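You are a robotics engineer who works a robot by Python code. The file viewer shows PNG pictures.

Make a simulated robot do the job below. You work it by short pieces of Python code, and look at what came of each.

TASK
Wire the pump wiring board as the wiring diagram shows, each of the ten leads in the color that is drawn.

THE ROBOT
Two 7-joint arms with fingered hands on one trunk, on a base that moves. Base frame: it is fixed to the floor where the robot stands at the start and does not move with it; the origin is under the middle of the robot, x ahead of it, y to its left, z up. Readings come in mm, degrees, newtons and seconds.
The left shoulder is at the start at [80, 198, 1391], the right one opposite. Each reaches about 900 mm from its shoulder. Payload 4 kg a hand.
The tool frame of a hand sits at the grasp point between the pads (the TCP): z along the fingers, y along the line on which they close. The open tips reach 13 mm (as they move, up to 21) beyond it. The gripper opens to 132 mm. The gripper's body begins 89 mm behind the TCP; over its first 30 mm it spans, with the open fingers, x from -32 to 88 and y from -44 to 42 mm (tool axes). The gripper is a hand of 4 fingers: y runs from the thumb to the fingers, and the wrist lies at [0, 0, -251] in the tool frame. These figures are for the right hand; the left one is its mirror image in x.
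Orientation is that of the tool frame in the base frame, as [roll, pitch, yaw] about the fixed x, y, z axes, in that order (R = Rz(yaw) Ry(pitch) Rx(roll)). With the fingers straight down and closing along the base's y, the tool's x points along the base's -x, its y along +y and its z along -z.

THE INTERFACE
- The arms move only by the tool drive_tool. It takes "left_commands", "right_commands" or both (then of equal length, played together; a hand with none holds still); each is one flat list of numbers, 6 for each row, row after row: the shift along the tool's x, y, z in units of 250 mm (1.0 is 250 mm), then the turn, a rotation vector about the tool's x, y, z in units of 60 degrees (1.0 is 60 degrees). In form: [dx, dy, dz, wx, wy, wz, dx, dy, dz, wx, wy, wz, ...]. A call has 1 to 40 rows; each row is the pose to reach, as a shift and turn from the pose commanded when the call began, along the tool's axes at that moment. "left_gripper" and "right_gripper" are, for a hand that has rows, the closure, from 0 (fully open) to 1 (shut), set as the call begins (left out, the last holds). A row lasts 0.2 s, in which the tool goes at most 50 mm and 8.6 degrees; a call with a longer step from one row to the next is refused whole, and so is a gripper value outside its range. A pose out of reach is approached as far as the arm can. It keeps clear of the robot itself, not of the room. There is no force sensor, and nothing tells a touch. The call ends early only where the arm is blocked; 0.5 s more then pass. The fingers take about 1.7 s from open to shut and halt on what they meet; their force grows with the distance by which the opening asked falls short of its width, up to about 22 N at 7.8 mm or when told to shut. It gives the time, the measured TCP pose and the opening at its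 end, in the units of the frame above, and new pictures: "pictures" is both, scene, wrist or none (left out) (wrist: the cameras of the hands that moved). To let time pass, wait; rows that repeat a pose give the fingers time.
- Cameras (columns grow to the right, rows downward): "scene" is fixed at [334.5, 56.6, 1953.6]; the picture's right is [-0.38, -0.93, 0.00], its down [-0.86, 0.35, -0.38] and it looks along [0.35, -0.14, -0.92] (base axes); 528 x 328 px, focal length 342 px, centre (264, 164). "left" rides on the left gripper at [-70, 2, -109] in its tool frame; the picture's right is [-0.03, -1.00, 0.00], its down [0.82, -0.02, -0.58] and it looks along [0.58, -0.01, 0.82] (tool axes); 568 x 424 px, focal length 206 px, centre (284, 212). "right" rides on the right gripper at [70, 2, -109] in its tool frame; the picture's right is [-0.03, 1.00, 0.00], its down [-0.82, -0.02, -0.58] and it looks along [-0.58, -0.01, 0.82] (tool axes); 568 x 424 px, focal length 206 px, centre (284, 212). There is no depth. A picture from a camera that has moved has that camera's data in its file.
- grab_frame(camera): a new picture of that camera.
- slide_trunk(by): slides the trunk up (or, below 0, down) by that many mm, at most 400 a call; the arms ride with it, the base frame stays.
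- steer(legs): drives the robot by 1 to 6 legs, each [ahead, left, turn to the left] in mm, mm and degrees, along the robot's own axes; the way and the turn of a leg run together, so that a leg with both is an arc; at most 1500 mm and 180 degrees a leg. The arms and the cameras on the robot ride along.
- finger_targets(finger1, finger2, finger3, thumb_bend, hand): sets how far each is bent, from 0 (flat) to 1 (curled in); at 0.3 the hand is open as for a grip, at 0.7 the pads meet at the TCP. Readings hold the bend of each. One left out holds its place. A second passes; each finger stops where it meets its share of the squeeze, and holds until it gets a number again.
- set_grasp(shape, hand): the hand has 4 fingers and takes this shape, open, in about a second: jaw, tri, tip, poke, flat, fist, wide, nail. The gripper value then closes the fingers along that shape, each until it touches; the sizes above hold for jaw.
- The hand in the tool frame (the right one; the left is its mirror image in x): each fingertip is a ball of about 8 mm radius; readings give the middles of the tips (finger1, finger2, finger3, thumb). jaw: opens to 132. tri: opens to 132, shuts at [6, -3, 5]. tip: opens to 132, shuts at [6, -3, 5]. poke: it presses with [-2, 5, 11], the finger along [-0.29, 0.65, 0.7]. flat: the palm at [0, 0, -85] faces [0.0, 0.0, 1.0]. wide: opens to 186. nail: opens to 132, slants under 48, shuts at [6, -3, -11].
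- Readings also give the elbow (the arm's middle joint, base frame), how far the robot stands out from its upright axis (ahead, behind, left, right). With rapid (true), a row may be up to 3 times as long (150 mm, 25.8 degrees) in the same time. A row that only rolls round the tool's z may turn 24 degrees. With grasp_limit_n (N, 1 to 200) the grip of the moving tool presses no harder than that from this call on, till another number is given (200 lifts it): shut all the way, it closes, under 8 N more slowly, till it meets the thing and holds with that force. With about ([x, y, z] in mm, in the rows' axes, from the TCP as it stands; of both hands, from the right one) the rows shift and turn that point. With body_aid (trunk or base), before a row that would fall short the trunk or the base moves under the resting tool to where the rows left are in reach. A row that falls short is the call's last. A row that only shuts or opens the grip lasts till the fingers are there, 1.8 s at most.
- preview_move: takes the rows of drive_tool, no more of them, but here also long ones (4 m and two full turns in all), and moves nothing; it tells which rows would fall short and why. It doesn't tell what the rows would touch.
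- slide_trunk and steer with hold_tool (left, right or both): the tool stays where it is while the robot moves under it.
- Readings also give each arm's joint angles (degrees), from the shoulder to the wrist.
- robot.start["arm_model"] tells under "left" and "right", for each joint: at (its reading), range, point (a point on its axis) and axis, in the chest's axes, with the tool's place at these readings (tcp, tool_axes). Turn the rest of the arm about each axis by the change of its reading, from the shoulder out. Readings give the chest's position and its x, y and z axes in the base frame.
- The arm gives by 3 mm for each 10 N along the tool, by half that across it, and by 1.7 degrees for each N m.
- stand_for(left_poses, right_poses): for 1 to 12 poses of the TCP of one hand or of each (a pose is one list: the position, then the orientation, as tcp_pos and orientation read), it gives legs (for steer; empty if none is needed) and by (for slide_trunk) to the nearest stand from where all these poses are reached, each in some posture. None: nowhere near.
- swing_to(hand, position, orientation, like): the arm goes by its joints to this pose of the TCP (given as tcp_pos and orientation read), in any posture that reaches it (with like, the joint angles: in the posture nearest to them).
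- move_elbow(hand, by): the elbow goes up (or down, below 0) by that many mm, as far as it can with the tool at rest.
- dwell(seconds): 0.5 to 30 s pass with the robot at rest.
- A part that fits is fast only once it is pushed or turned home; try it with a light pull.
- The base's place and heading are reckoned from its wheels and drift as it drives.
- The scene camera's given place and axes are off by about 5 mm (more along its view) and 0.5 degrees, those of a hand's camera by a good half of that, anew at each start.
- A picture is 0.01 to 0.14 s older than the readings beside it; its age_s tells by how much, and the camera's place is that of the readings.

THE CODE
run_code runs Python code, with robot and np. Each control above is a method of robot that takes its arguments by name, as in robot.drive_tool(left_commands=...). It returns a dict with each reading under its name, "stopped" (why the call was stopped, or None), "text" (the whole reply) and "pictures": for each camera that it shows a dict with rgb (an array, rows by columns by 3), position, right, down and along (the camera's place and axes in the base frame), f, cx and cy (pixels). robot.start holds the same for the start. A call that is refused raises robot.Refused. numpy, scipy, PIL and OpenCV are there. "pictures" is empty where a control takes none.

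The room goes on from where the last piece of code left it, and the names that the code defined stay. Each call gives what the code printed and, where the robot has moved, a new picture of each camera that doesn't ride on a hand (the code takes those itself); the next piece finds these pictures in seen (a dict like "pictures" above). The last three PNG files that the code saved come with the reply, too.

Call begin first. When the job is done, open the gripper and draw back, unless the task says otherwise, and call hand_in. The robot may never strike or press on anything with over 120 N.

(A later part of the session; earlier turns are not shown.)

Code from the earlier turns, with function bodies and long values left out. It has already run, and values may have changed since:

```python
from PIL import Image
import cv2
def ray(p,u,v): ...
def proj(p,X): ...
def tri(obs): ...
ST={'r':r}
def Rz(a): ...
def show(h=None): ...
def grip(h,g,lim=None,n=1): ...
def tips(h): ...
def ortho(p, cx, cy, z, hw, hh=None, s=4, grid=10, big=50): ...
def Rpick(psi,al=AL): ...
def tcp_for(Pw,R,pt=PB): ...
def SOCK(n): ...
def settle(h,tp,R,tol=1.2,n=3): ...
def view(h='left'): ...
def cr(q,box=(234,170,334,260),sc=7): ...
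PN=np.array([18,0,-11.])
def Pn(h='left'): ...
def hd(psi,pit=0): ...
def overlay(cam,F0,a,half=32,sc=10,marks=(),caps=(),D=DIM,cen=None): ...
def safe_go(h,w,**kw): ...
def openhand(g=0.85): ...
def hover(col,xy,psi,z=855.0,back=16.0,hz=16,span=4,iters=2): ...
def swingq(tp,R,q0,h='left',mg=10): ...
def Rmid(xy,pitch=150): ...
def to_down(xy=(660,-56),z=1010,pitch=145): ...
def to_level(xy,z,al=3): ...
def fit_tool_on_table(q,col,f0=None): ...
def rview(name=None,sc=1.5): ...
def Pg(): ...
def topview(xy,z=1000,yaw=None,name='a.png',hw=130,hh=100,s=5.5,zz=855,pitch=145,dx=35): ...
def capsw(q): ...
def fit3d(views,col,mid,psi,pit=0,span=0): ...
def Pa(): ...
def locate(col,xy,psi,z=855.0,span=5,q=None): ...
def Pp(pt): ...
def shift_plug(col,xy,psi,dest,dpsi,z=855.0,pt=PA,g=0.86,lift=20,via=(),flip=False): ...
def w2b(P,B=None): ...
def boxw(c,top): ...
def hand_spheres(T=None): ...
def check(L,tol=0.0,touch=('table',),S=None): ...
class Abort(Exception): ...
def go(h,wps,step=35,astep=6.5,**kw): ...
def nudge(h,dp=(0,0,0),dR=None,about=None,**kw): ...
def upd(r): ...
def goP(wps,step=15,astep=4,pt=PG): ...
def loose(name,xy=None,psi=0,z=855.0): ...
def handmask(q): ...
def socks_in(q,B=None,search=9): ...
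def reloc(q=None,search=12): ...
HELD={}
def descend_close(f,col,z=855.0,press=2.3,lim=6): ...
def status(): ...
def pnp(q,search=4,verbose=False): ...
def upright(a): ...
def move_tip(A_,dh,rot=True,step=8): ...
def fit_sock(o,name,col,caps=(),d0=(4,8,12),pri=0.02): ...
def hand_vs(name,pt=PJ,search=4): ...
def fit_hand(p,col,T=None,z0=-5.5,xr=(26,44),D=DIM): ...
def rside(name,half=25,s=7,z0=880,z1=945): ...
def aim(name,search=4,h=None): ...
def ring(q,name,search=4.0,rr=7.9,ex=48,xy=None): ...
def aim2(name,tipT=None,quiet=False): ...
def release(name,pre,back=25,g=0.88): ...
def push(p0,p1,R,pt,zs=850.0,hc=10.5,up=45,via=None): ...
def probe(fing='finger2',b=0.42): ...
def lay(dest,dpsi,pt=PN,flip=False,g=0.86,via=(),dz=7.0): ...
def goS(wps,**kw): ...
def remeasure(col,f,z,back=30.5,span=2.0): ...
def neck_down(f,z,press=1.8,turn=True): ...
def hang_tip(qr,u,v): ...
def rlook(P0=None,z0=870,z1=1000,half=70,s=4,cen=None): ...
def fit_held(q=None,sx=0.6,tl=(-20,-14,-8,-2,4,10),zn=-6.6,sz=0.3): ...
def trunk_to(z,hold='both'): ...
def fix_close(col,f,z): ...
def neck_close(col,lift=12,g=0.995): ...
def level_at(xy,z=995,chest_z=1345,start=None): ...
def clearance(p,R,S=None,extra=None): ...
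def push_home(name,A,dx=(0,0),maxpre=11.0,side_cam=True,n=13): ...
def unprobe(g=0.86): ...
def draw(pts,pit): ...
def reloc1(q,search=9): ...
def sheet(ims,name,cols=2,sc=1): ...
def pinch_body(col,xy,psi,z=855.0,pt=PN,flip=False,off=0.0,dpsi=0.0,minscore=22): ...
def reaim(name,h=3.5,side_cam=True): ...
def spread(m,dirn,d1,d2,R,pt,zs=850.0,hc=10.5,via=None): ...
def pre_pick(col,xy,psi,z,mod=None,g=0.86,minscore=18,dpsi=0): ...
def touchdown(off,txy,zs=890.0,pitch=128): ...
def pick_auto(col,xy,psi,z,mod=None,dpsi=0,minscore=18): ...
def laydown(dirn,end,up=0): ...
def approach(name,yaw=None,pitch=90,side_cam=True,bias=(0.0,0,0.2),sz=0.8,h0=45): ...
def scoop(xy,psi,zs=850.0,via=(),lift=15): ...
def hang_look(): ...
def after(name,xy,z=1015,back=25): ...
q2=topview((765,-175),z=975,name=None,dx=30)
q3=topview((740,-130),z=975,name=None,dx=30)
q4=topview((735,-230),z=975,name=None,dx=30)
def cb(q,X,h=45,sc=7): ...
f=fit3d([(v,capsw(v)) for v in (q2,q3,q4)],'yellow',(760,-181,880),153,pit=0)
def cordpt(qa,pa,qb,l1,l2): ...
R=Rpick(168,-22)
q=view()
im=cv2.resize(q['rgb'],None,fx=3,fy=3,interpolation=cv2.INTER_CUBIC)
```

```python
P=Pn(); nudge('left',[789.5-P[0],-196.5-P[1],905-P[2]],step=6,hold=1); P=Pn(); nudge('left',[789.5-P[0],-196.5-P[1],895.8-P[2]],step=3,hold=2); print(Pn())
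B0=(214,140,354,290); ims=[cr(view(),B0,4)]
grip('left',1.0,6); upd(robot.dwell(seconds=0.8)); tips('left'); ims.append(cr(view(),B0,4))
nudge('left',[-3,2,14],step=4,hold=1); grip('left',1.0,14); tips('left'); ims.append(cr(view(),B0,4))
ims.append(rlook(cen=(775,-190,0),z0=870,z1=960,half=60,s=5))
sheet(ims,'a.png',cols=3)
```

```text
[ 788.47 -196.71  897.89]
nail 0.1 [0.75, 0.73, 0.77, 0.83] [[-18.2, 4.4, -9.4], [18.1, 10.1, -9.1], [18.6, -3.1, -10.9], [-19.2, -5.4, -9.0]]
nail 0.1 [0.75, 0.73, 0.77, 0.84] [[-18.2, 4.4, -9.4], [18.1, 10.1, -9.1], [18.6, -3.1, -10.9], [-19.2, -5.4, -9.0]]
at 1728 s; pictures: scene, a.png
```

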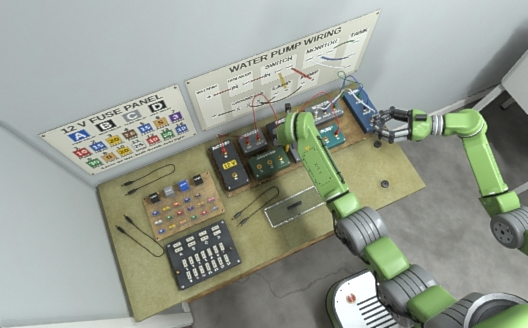

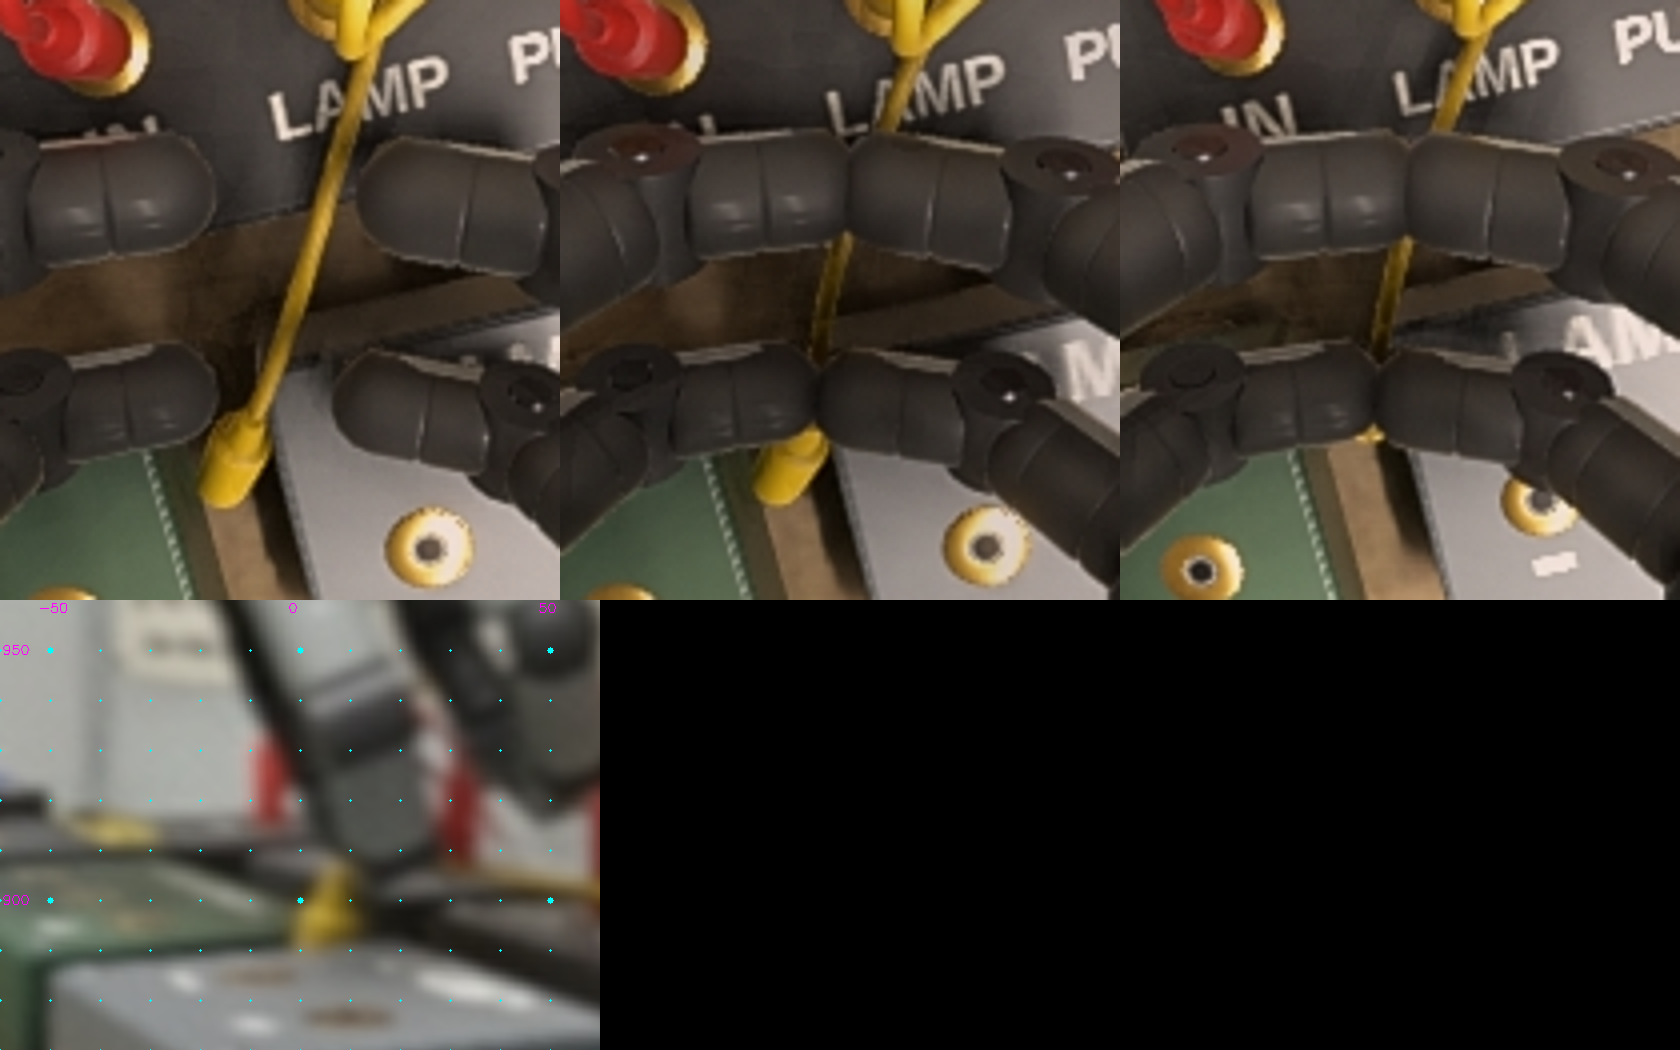

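```python
R=Rpick(172,-22)
goP([([778,-196,935],Rpick(168,-22)),([772,-200,955],R)],step=8,pt=PN); upd(robot.dwell(seconds=0.6))
ims=[rlook(cen=(765,-200,0),z0=870,z1=980,half=60,s=5)]
goP([([752,-236,955],Rpick(180,-22))],step=8,pt=PN); upd(robot.dwell(seconds=1.0))
ims.append(rlook(cen=(750,-236,0),z0=870,z1=980,half=60,s=5)); ims.append(view()['rgb'])
sheet(ims,'a.png',cols=3)
```

```text
at 1739 s; pictures: scene, a.png
```

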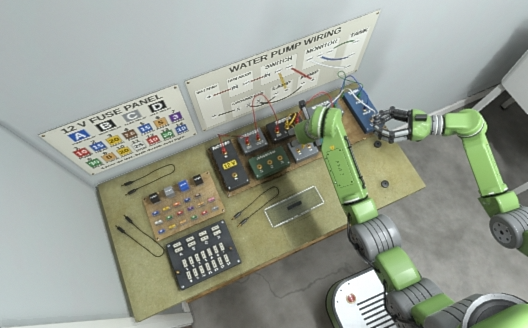

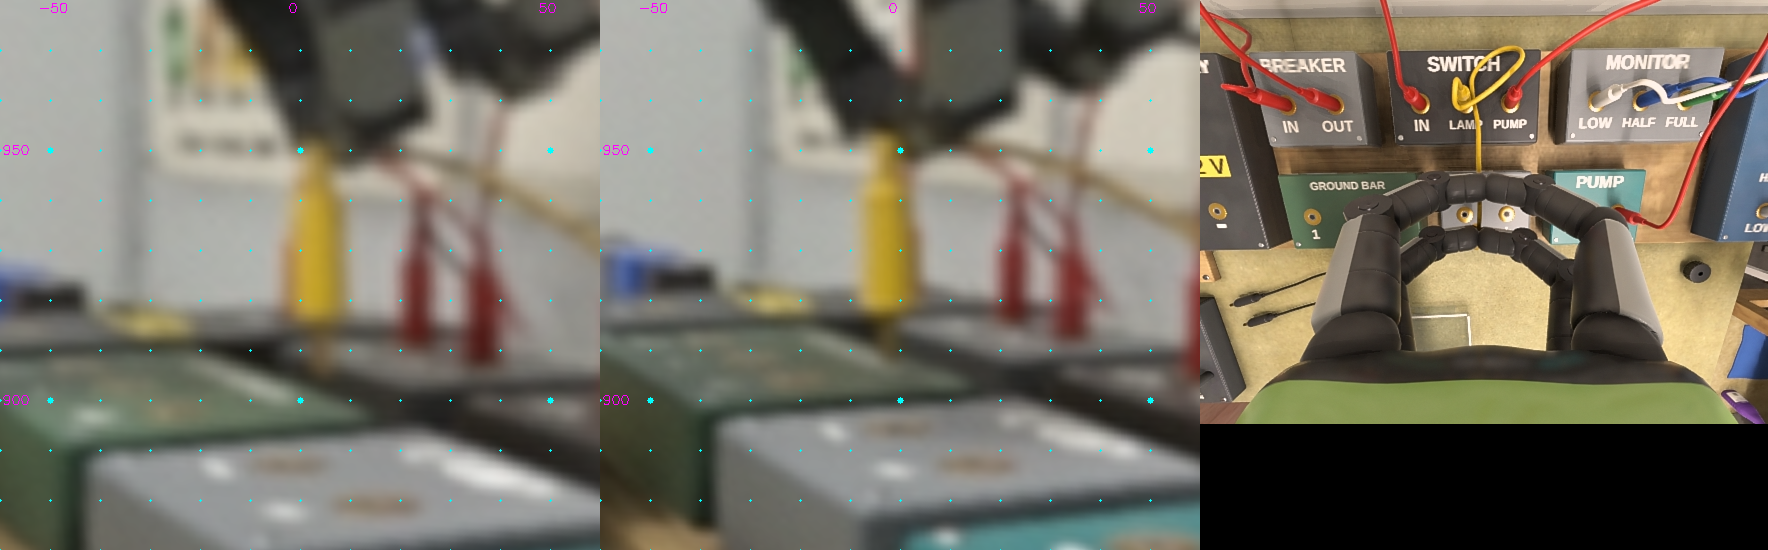

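```python
R=Rpick(180,-22); y=-237
goP([([733,y,950],R)],step=8,pt=PN); upd(robot.dwell(seconds=0.8))
goP([([733,y,939],R),([737,y,936.5],R),([746,y,934],R)],step=4,pt=PN); upd(robot.dwell(seconds=0.5))
ims=[rlook(cen=(750,y,0),z0=870,z1=980,half=60,s=5)]
goP([([758,y,927],R),([769,y,916],R),([776,y,906],Rpick(180,-18)),([780,y,898.5],Rpick(180,-15))],step=4,pt=PN); upd(robot.dwell(seconds=0.5))
ims.append(rlook(cen=(750,y,0),z0=870,z1=980,half=60,s=5)); ims.append(cr(view(),B0,4))
sheet(ims,'a.png',cols=3); print(Pn())
```

```text
[ 780.57 -237.58  900.27]
at 1754 s; pictures: scene, a.png
```

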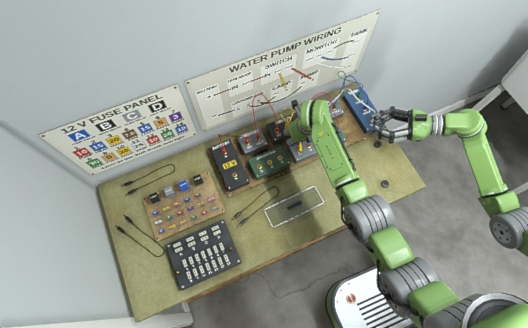

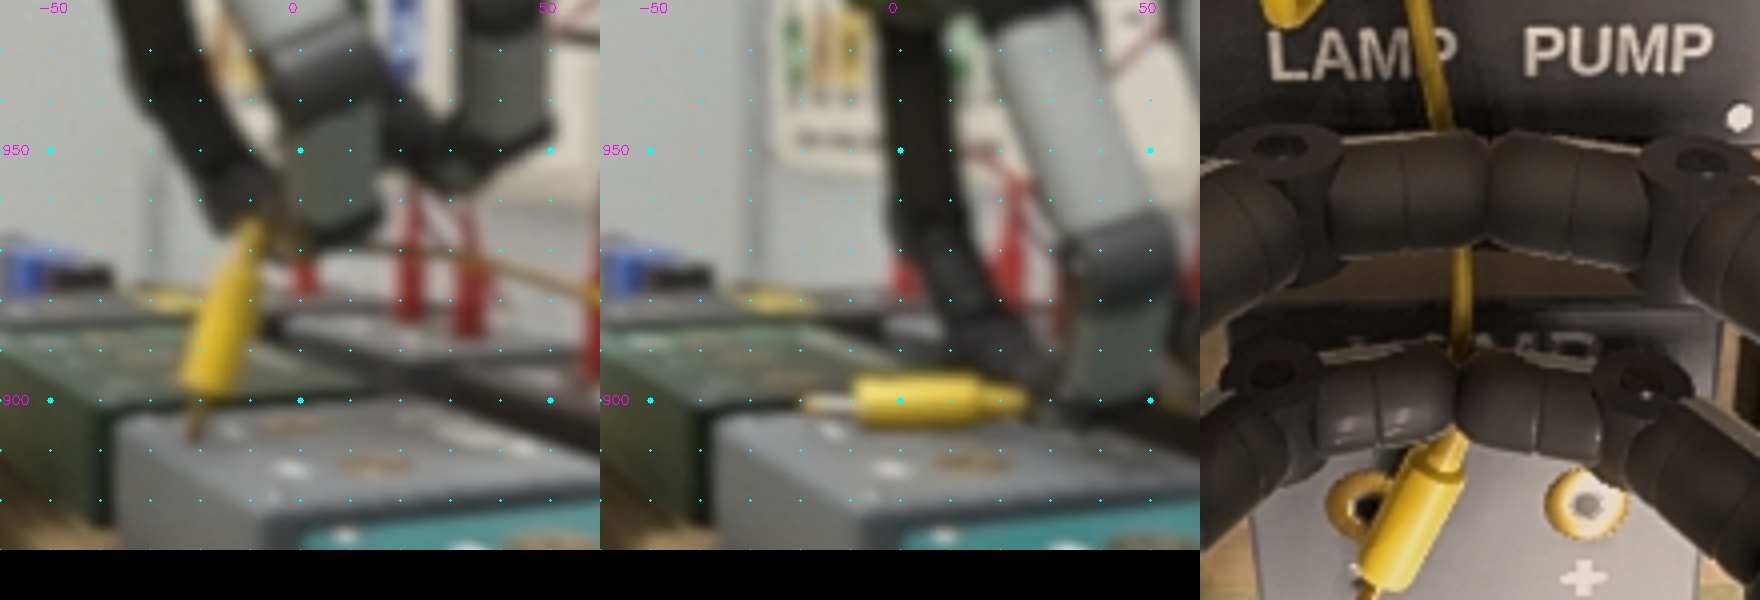

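```python
goP([([782,-246,898],Rpick(175,-15))],step=4,pt=PN)
grip('left',0.86,200); upd(robot.dwell(seconds=0.6))
nudge('left',[-4,0,25],step=6,hold=1); upd(robot.dwell(seconds=0.5))
q=view(); Image.fromarray(ortho(q,770,-230,895,60,60,6)).save('a.png')
f=locate('yellow',(757,-232),150,z=895.3,span=8,q=q)
```

```text
loc [ 752.66 -229.69  895.3 ] 151.9 33.1
at 1761 s; pictures: scene, a.png
```

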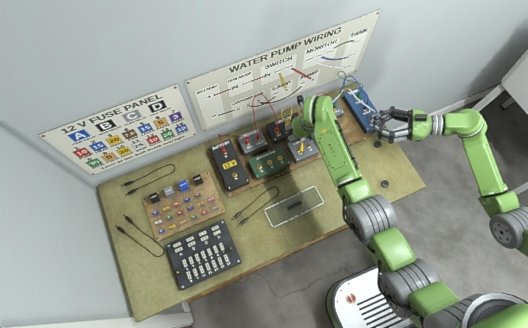

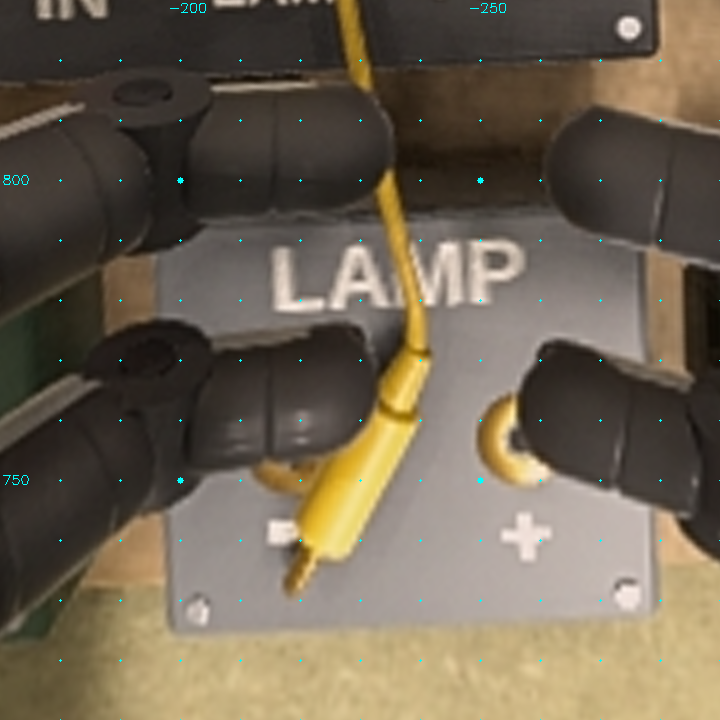

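```python
pick_auto('yellow',(752.7,-229.7),152,895.3,mod=('lamp','sw','gnd'),dpsi=-1)
```

```text
fit [ 753.14 -230.09  895.3 ] 152.1 score 34.7 err [-0.63 -0.91] 0.5
fit [ 753.25 -230.93  895.3 ] 151.8 score 34.9 err [-0.02 -0.2 ] -0.4
down [ 768.89 -237.74  898.17]
fit [ 753.37 -230.69  895.3 ] 151.8 score 33.1 err [ 0.25 -1.18] -0.2
left [784.8, -246.2, 887.2] [180.0, 0.1, 152.0] gap 19.1 J [-0.9, 61.4, 9.2, 15.8, 32.8, -104.1, 95.6] elb [479.8, -242.9, 1194.9]
nail 0.1 [0.74, 0.74, 0.74, 0.82] [[-17.8, 5.8, -7.8], [17.6, 9.0, -11.8], [18.0, -9.4, -10.7], [-18.1, -5.2, -9.2]]
nail 0.1 [0.76, 0.75, 0.75, 0.85] [[-18.5, 4.4, -10.1], [17.9, 6.6, -12.4], [18.1, -6.6, -12.2], [-18.1, -5.0, -10.9]]
held: front,y,tilt,yaw,z [ 51.51  -1.18 -16.45   2.92  -6.66] tip [ 61.6    1.04 -19.53] 26.1
at 1774 s; pictures: scene, a.png, b.png
```

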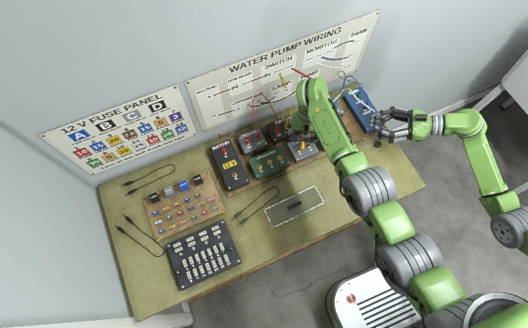

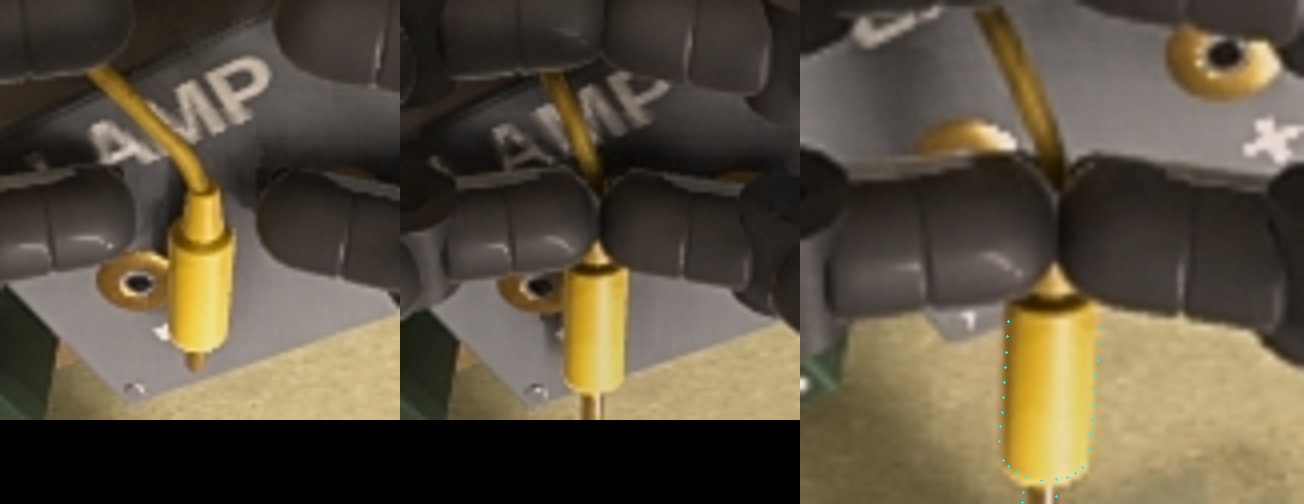

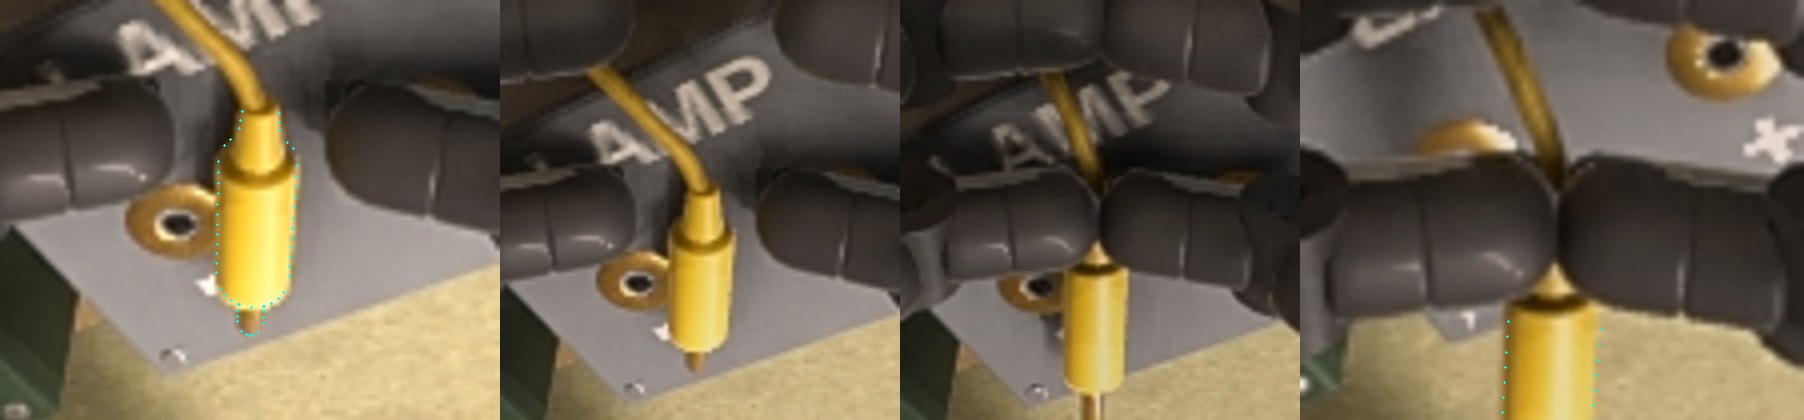

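```python
level_at((745,-256),z=995,chest_z=1360)
upd(robot.dwell(seconds=0.5)); o=fit_held(sx=1.2,sz=0.8)
A=approach('L+',pitch=92,h0=45)
```

```text
chest z 1355.3
left [755.9, -255.9, 1013.8] [-175.9, 88.0, -177.6] gap 0.1 J [-1.8, -15.9, 32.1, 76.7, 1.4, -5.5, 91.5] elb [198.0, -240.0, 1045.6]
nail 0.1 [0.75, 0.75, 0.75, 0.85] [[-18.5, 4.4, -10.1], [17.9, 6.6, -12.4], [18.1, -6.6, -12.2], [-19.9, -6.0, -10.8]]
held: front,y,tilt,yaw,z [ 51.25  -0.59 -10.61   1.24  -6.98] tip [ 62.47   0.37 -15.31] 38.2
clear at home [(21.0, 'lamp', [18.0, 44.0, -47.0]), (22.4, 'pump', [18.0, -44.0, -47.0]), (37.7, 'gnd', [18.0, 44.0, -47.0])]
left [771.4, -258.1, 968.9] [-176.4, 87.9, -178.1] gap 0.1 J [-1.9, -9.8, 27.5, 66.7, -1.8, 4.2, 89.8] elb [216.5, -236.6, 1048.5]
held: front,y,tilt,yaw,z [ 50.29   1.31 -16.03  -2.18  -6.08] tip [ 60.54  -0.31 -18.3 ] 35.3
FIT CHANGED [ 62.47   0.37 -15.31]
AIM L+ ring [ 0.8 -0.4] 50 | tip err [ 3.3 -0.6] h 19.6 | neck err [-10.   -1.8] h 61.7
AIM L+ ring [ 0.5 -1. ] 53 | tip err [-0.6  1.2] h 5.4 | neck err [-13.8  -0.1] h 47.4
AIM L+ ring [ 0.6 -1.2] 52 | tip err [ 0.  -0.6] h 5.3 | neck err [-13.2  -1.9] h 47.3
at 1788 s; pictures: scene, a.png
```

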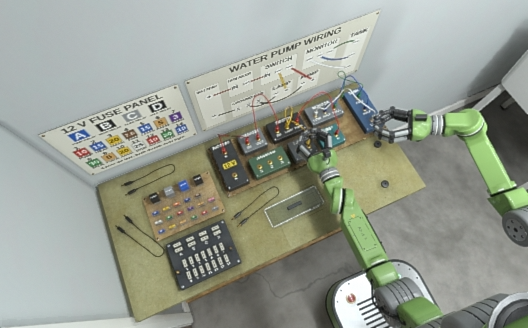

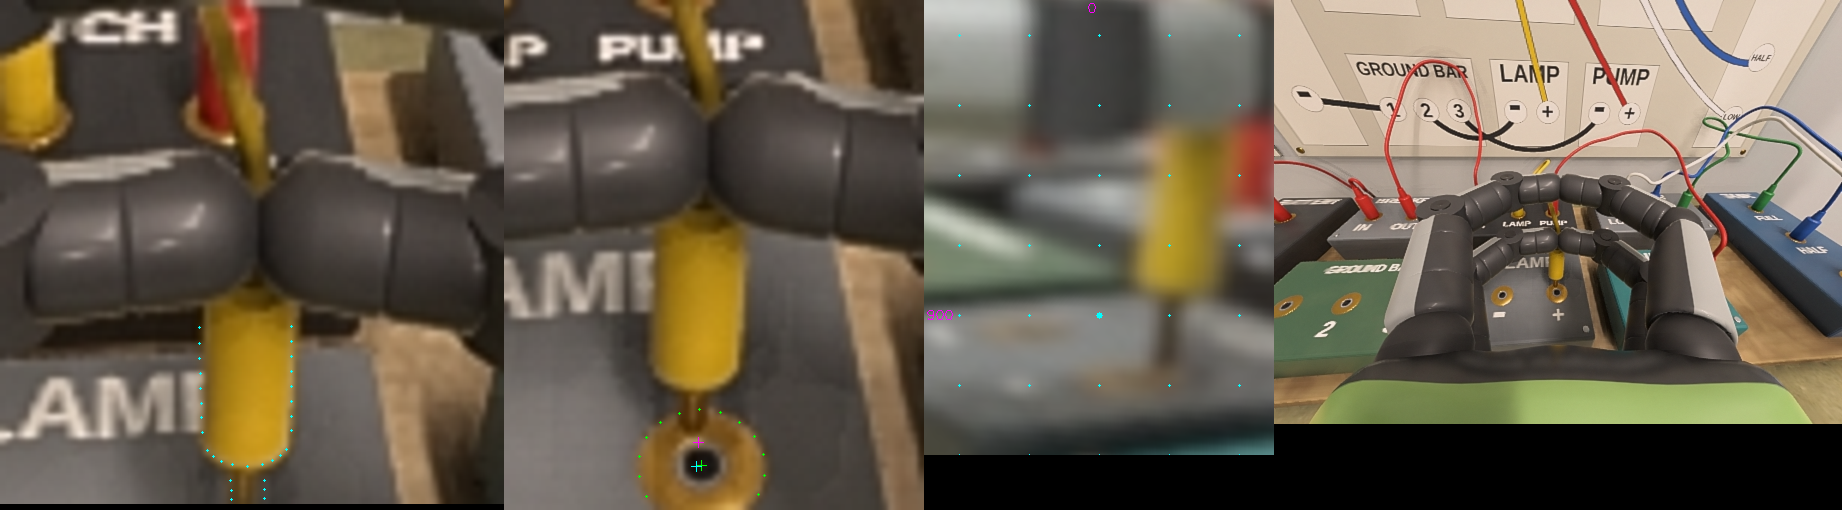

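```python
HELD['tip']=np.array([62.4,0.1,-14.8]); HELD['neck']=np.array([18,0.0,-6.5])
A=reaim('L+')
```

```text
AIM L+ ring [ 0.6 -1.2] 50 | tip err [-3.2 -0.9] h 3.3 | neck err [-13.1  -0.6] h 47.4
AIM L+ ring [-0.8 -1.7] 50 | tip err [-1.2  0.4] h 3.7 | neck err [-11.2   0.7] h 47.8
AIM L+ ring [ 0.5 -1.2] 51 | tip err [ 0.6 -0.9] h 5.3 | neck err [-9.4 -0.5] h 49.4
at 1789 s; pictures: scene, a.png
```

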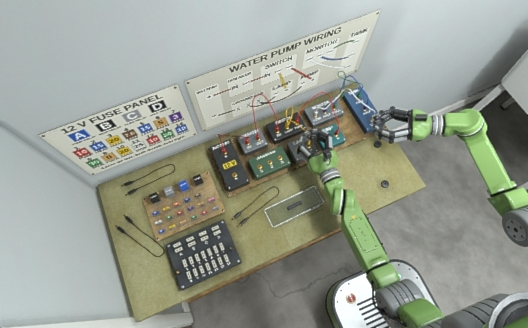

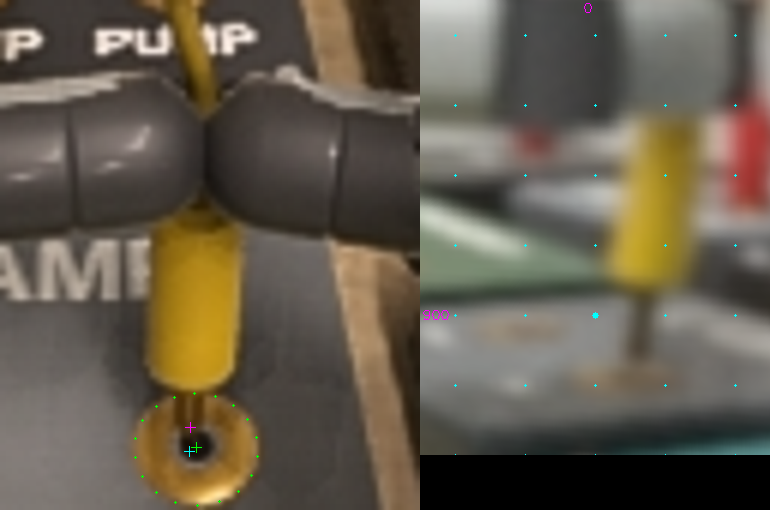

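```python
A=push_home('L+',A,dx=(-1.5,0))
print(A['ok'])
```

```text
AIM L+ ring [ 1.1 -0.4] 52 | tip err [1.4 0.3] h 4.0 | neck err [-8.5  0.5] h 48.1
k 0 depth -0.6 neck h 44.7 pre 2.6 neck err [-8.3  1.3]
k 1 depth 0.1 neck h 44.0 pre 4.9 neck err [-8.   1.1]
k 2 depth 3.5 neck h 40.6 pre 4.5 neck err [-6.7  0.3]
k 3 depth 2.7 neck h 41.3 pre 8.3 neck err [-5.4  0.8]
k 4 depth 3.4 neck h 40.7 pre 10.4 neck err [-3.9  0.2]
k 5 depth 5.9 neck h 38.2 pre 8.5 neck err [-1.5 -0.3]
k 6 depth 9.8 neck h 34.2 pre 7.0 neck err [-0.5 -0.1]
k 7 depth 10.9 neck h 33.2 pre 9.0 neck err [-0.7 -0.5]
k 8 depth 10.7 neck h 33.3 pre 11.2 neck err [-0.5 -0.3]
k 9 depth 10.8 neck h 33.3 pre 11.1 neck err [-0.5 -0.2]
k 10 depth 10.8 neck h 33.3 pre 11.1 neck err [-0.5 -0.1]
k 11 depth 10.7 neck h 33.4 pre 11.2 neck err [-0.5 -0.2]
k 12 depth 10.8 neck h 33.3 pre 11.1 neck err [-0.5 -0.1]
False
at 1802 s; pictures: scene, a.png
```

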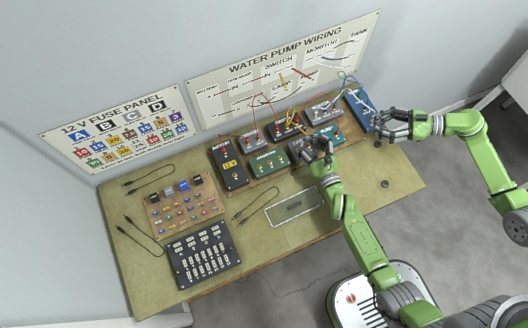

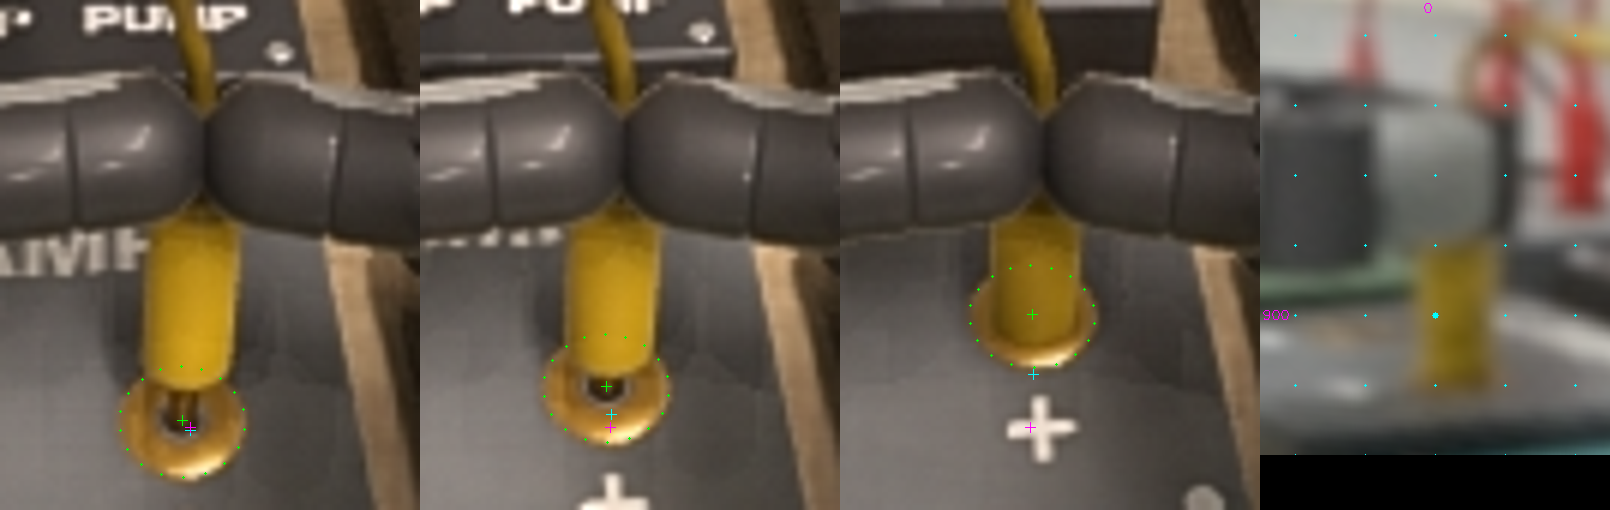

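```python
im,q=after('L+',(680,-215),back=5)
sheet([im,cv2.resize(q['rgb'],None,fx=2.4,fy=2.4,interpolation=cv2.INTER_CUBIC)],'a.png'); show('left')
```

```text
swing [   2.   -9.   52.   79.   33. -105.  123.] -> [2.6, -11.0, 55.0, 76.9, 32.7, -103.9, 122.3]
left [697.2, -214.8, 1020.3] [179.9, 34.8, -177.7] gap 15.4 J [2.5, -11.0, 55.1, 76.9, 32.7, -103.9, 122.4] elb [274.5, -233.9, 1102.7]
at 1810 s; pictures: scene, a.png
```

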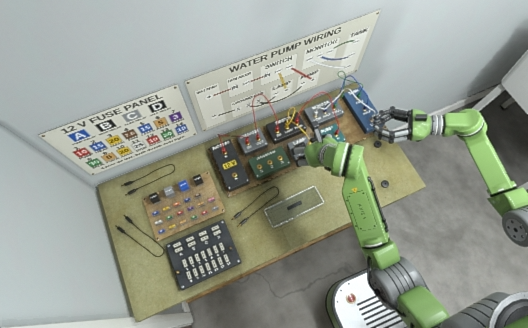

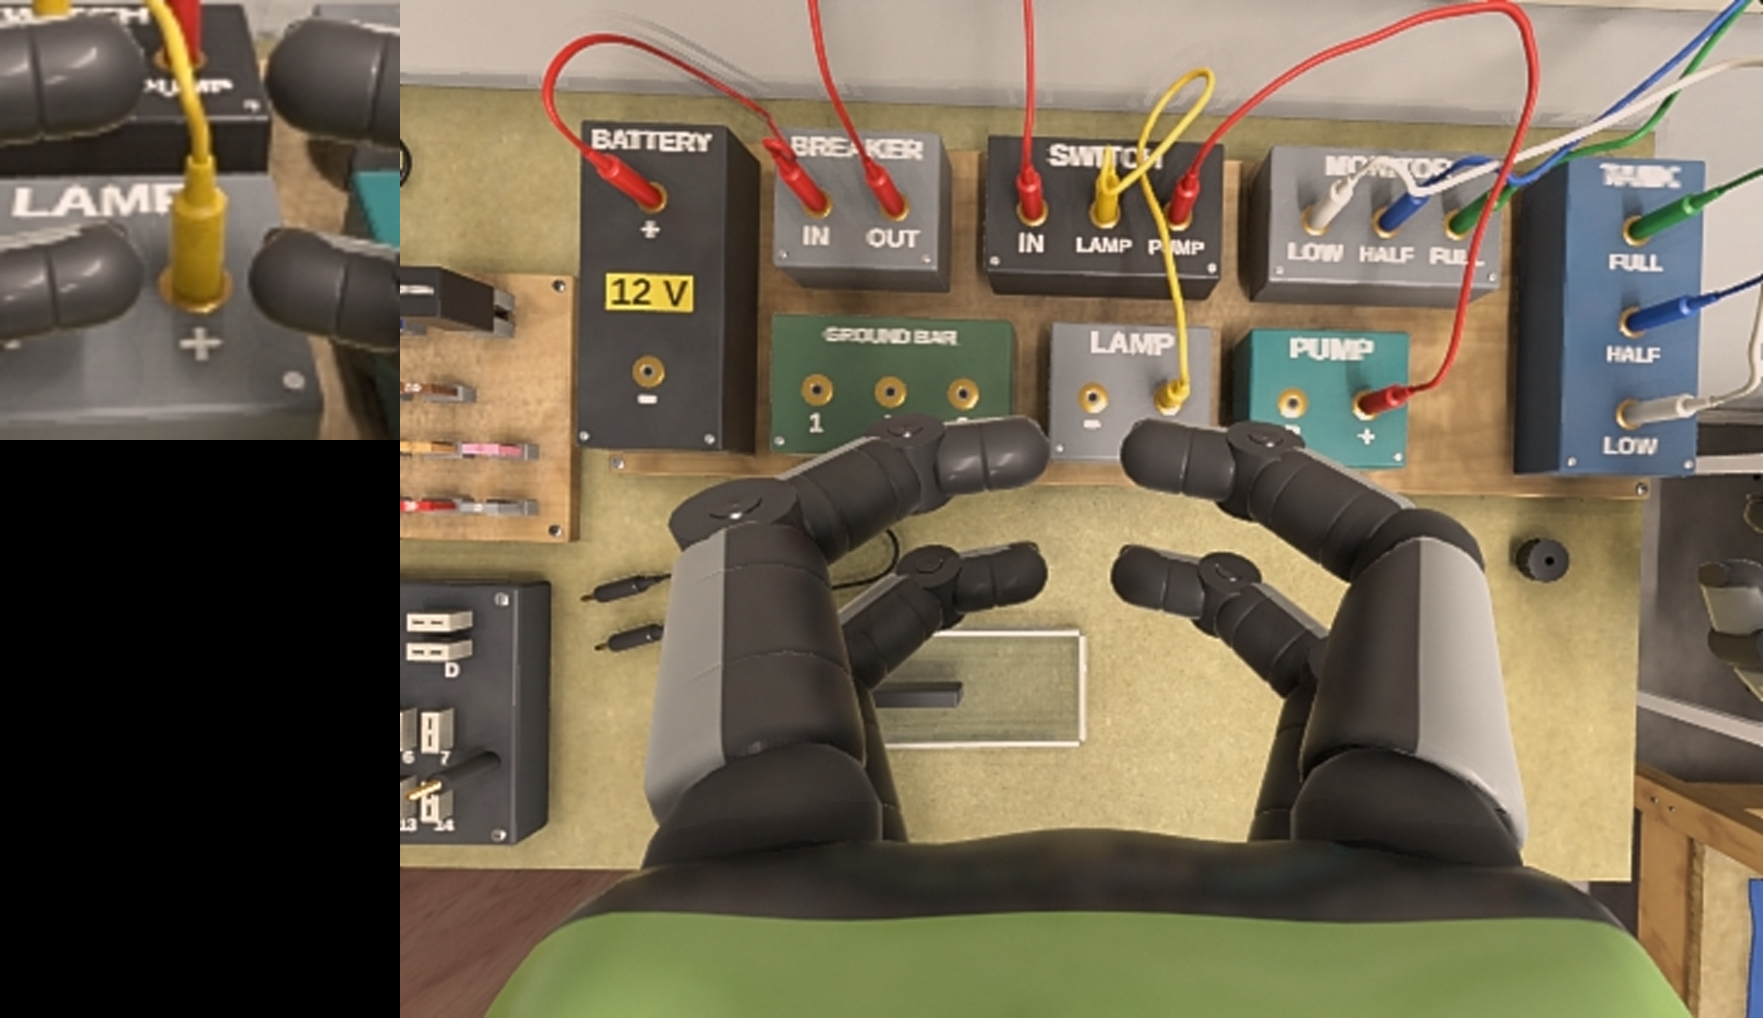

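```python
goS([([670,-120,1030],Rmid((670,-120),145)),([625,0,1010],Rmid((625,0),145))],step=25,pt=PN)
trunk_to(1290)
q=topview((600,25),z=965,name=None,dx=45)
Image.fromarray(ortho(q,630,0,855,130,85,5.5)).save('a.png')
f1=locate('black',(597,39),109,855.2,q=q); f2=locate('black',(626,50),109,855.2,q=q)
sheet([overlay(q,f['F'],f['a'],40,5) for f in (f1,f2)],'b.png'); show('left')
```

```text
chest z 1296.5
loc [599.31  40.8  855.2 ] 108.5 36.7
loc [627.6  50.6 855.2] 108.3 46.9
left [562.0, 2.9, 964.7] [-179.8, 35.2, -149.1] gap 15.4 J [30.9, -24.8, 57.5, 92.8, 35.6, -109.7, 125.4] elb [206.8, -211.6, 1022.5]
at 1817 s; pictures: scene, a.png, b.png
```

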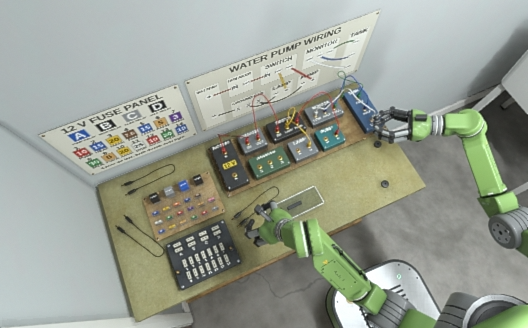

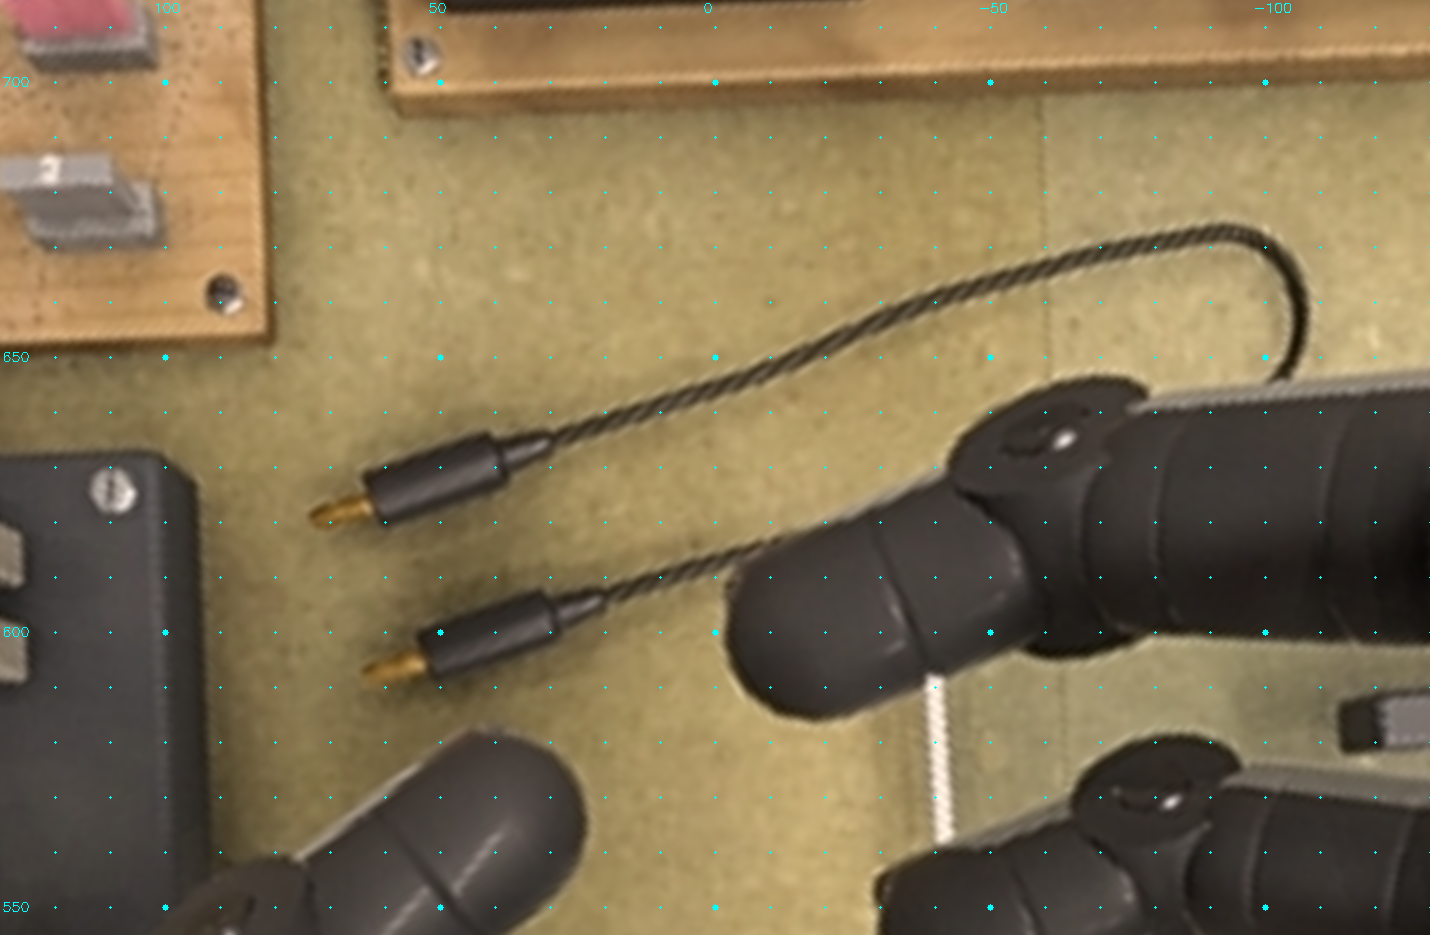

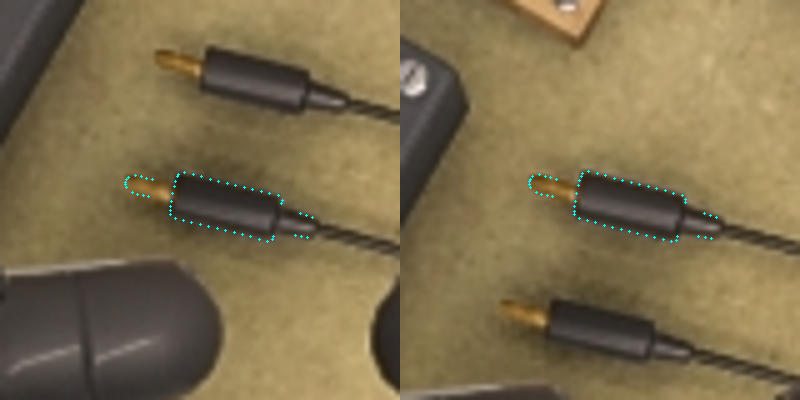

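```python
loose('k1'); loose('k2')
pt=probe(); print(pt)
R=Rpick(198,0)
print(clearance(tcp_for([614.7,41.9,860.5],R,pt),R)[:4]); print(clearance(tcp_for([595,35.5,860.5],R,pt),R)[:4])
spread((614.7,41.9),198.4,19,0,R,pt,via=[([612,42,945],Rpick(204,-15))])
unprobe()
q=topview((600,25),z=950,name=None,dx=50)
Image.fromarray(ortho(q,620,0,855,130,85,5.5)).save('a.png')
```

```text
fingers 16.5 [0.71, 0.42, 0.71, 0.57] [[-18.4, 15.8, -11.0], [17.5, 53.5, 5.2], [17.7, -15.6, -10.6], [-18.8, -15.9, -11.3]]
[18.  53.5  5.2]
[(2.0, 'table', [18.0, 54.0, 5.0]), (17.1, 'cover', [18.0, -16.0, -11.0]), (24.2, 'gnd', [-18.0, -45.0, -33.0]), (24.7, 'board', [-18.0, -26.0, -15.0])]
[(1.1, 'cover', [18.0, -16.0, -11.0]), (2.0, 'table', [18.0, 54.0, 5.0]), (40.1, 'board', [-18.0, -37.0, -20.0]), (42.0, 'gnd', [-18.0, -45.0, -33.0])]
probe down [615.05  41.95 861.26]
pushed [593.37  36.86 859.1 ]
nail 17.7 [0.7, 0.7, 0.7, 0.54] [[-17.7, 16.9, -10.6], [18.3, 17.1, -10.3], [18.7, -16.5, -11.0], [-17.8, -18.2, -10.9]]
at 1840 s; pictures: scene, a.png
```

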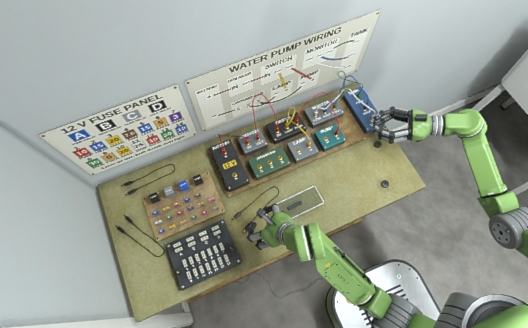

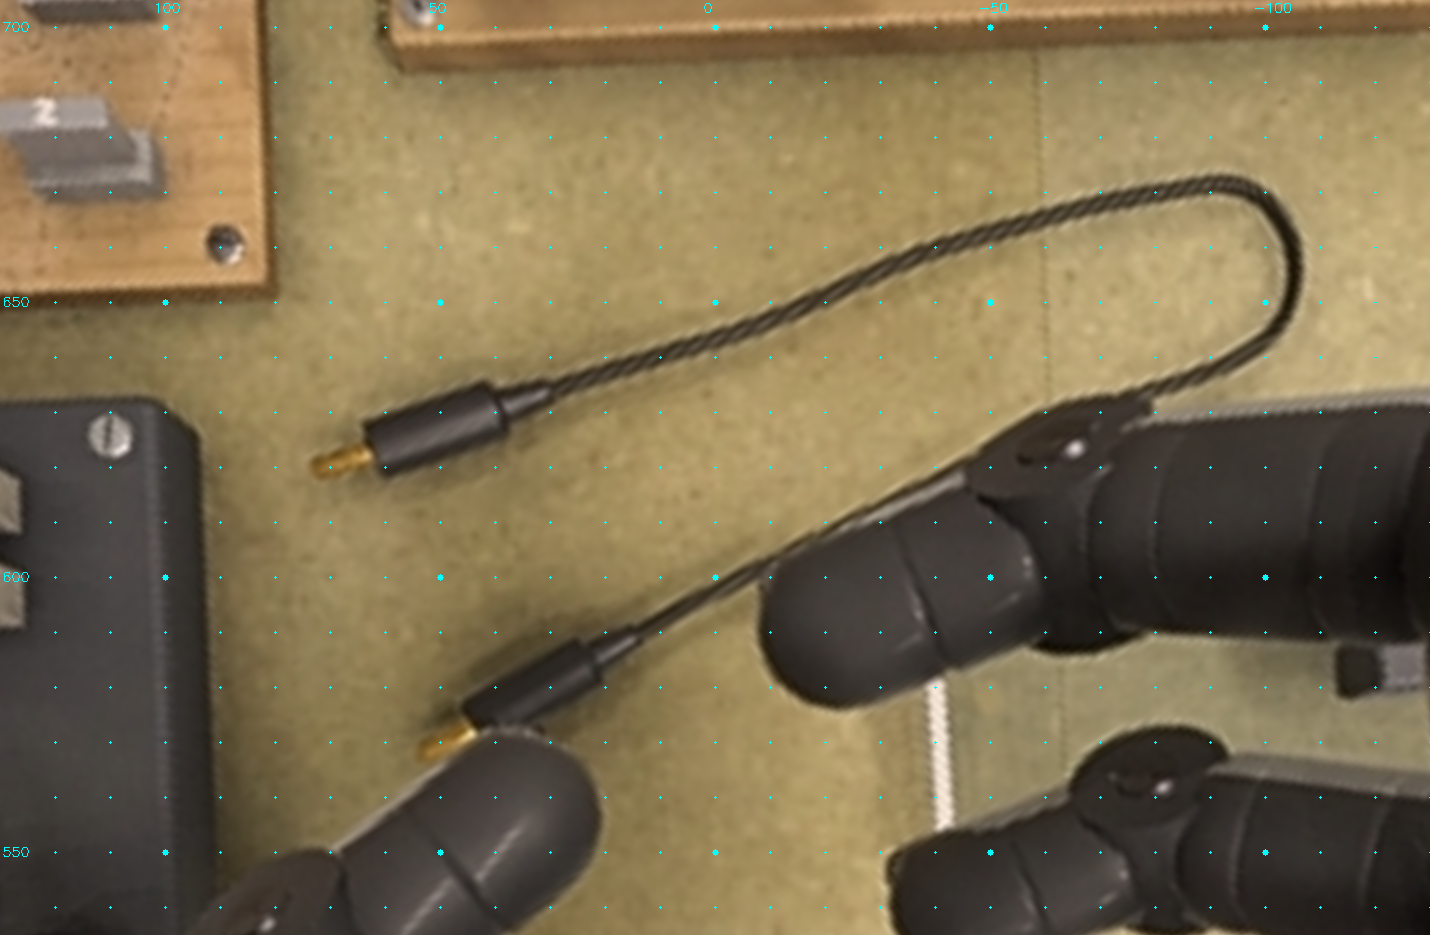

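```python
loose('k1',(579.5,33.5),118)
R=Rpick(108.3,0); print(clearance(tcp_for([633.4,33,856.4],R,PN),R)[:4])
goS([([625,35,945],Rpick(175,-15)),([630,35,935],Rpick(140,-5))],step=15,astep=6,pt=PN)
pick_auto('black',(627.6,50.6),108.3,855.2)
```

```text
[(-2.3, 'table', [18.0, 17.0, -10.0]), (2.0, 'L:k1:3', [18.0, -38.0, -20.0]), (2.0, 'bat', [-18.0, 54.0, -47.0]), (2.9, 'L:k1:2', [18.0, -38.0, -20.0])]
pose err [1.94 2.76 0.47] 0.2 []
fit [629.39  47.44 855.2 ] 109.1 score 22.5 err [ 1.77 -0.29] 1.0
fit [629.62  50.02 855.2 ] 109.6 score 24.2 err [-0.83  1.27] 0.4
down [635.4   34.45 858.64]
fit [629.12  49.07 855.2 ] 108.2 score 20.8 err [-0.44 -1.62] -0.9
left [641.3, 17.4, 847.7] [-179.8, 0.2, 109.2] gap 18.0 J [28.0, 26.2, 30.9, 43.6, 44.4, -125.8, 35.4] elb [369.8, -127.9, 1077.4]
nail 0.0 [0.75, 0.74, 0.75, 0.85] [[-18.0, 6.0, -10.9], [18.2, 9.3, -12.1], [17.7, -8.3, -12.1], [-18.0, -6.5, -10.1]]
nail 0.0 [0.75, 0.75, 0.75, 0.85] [[-18.9, 6.3, -9.3], [18.3, 8.7, -11.6], [18.1, -6.7, -11.7], [-18.0, -6.5, -10.1]]
held: front,y,tilt,yaw,z [48.99 -0.64 -2.68  1.57 -6.45] tip [60.93  0.53 -8.47] 28.6
at 1856 s; pictures: scene, a.png, b.png
```

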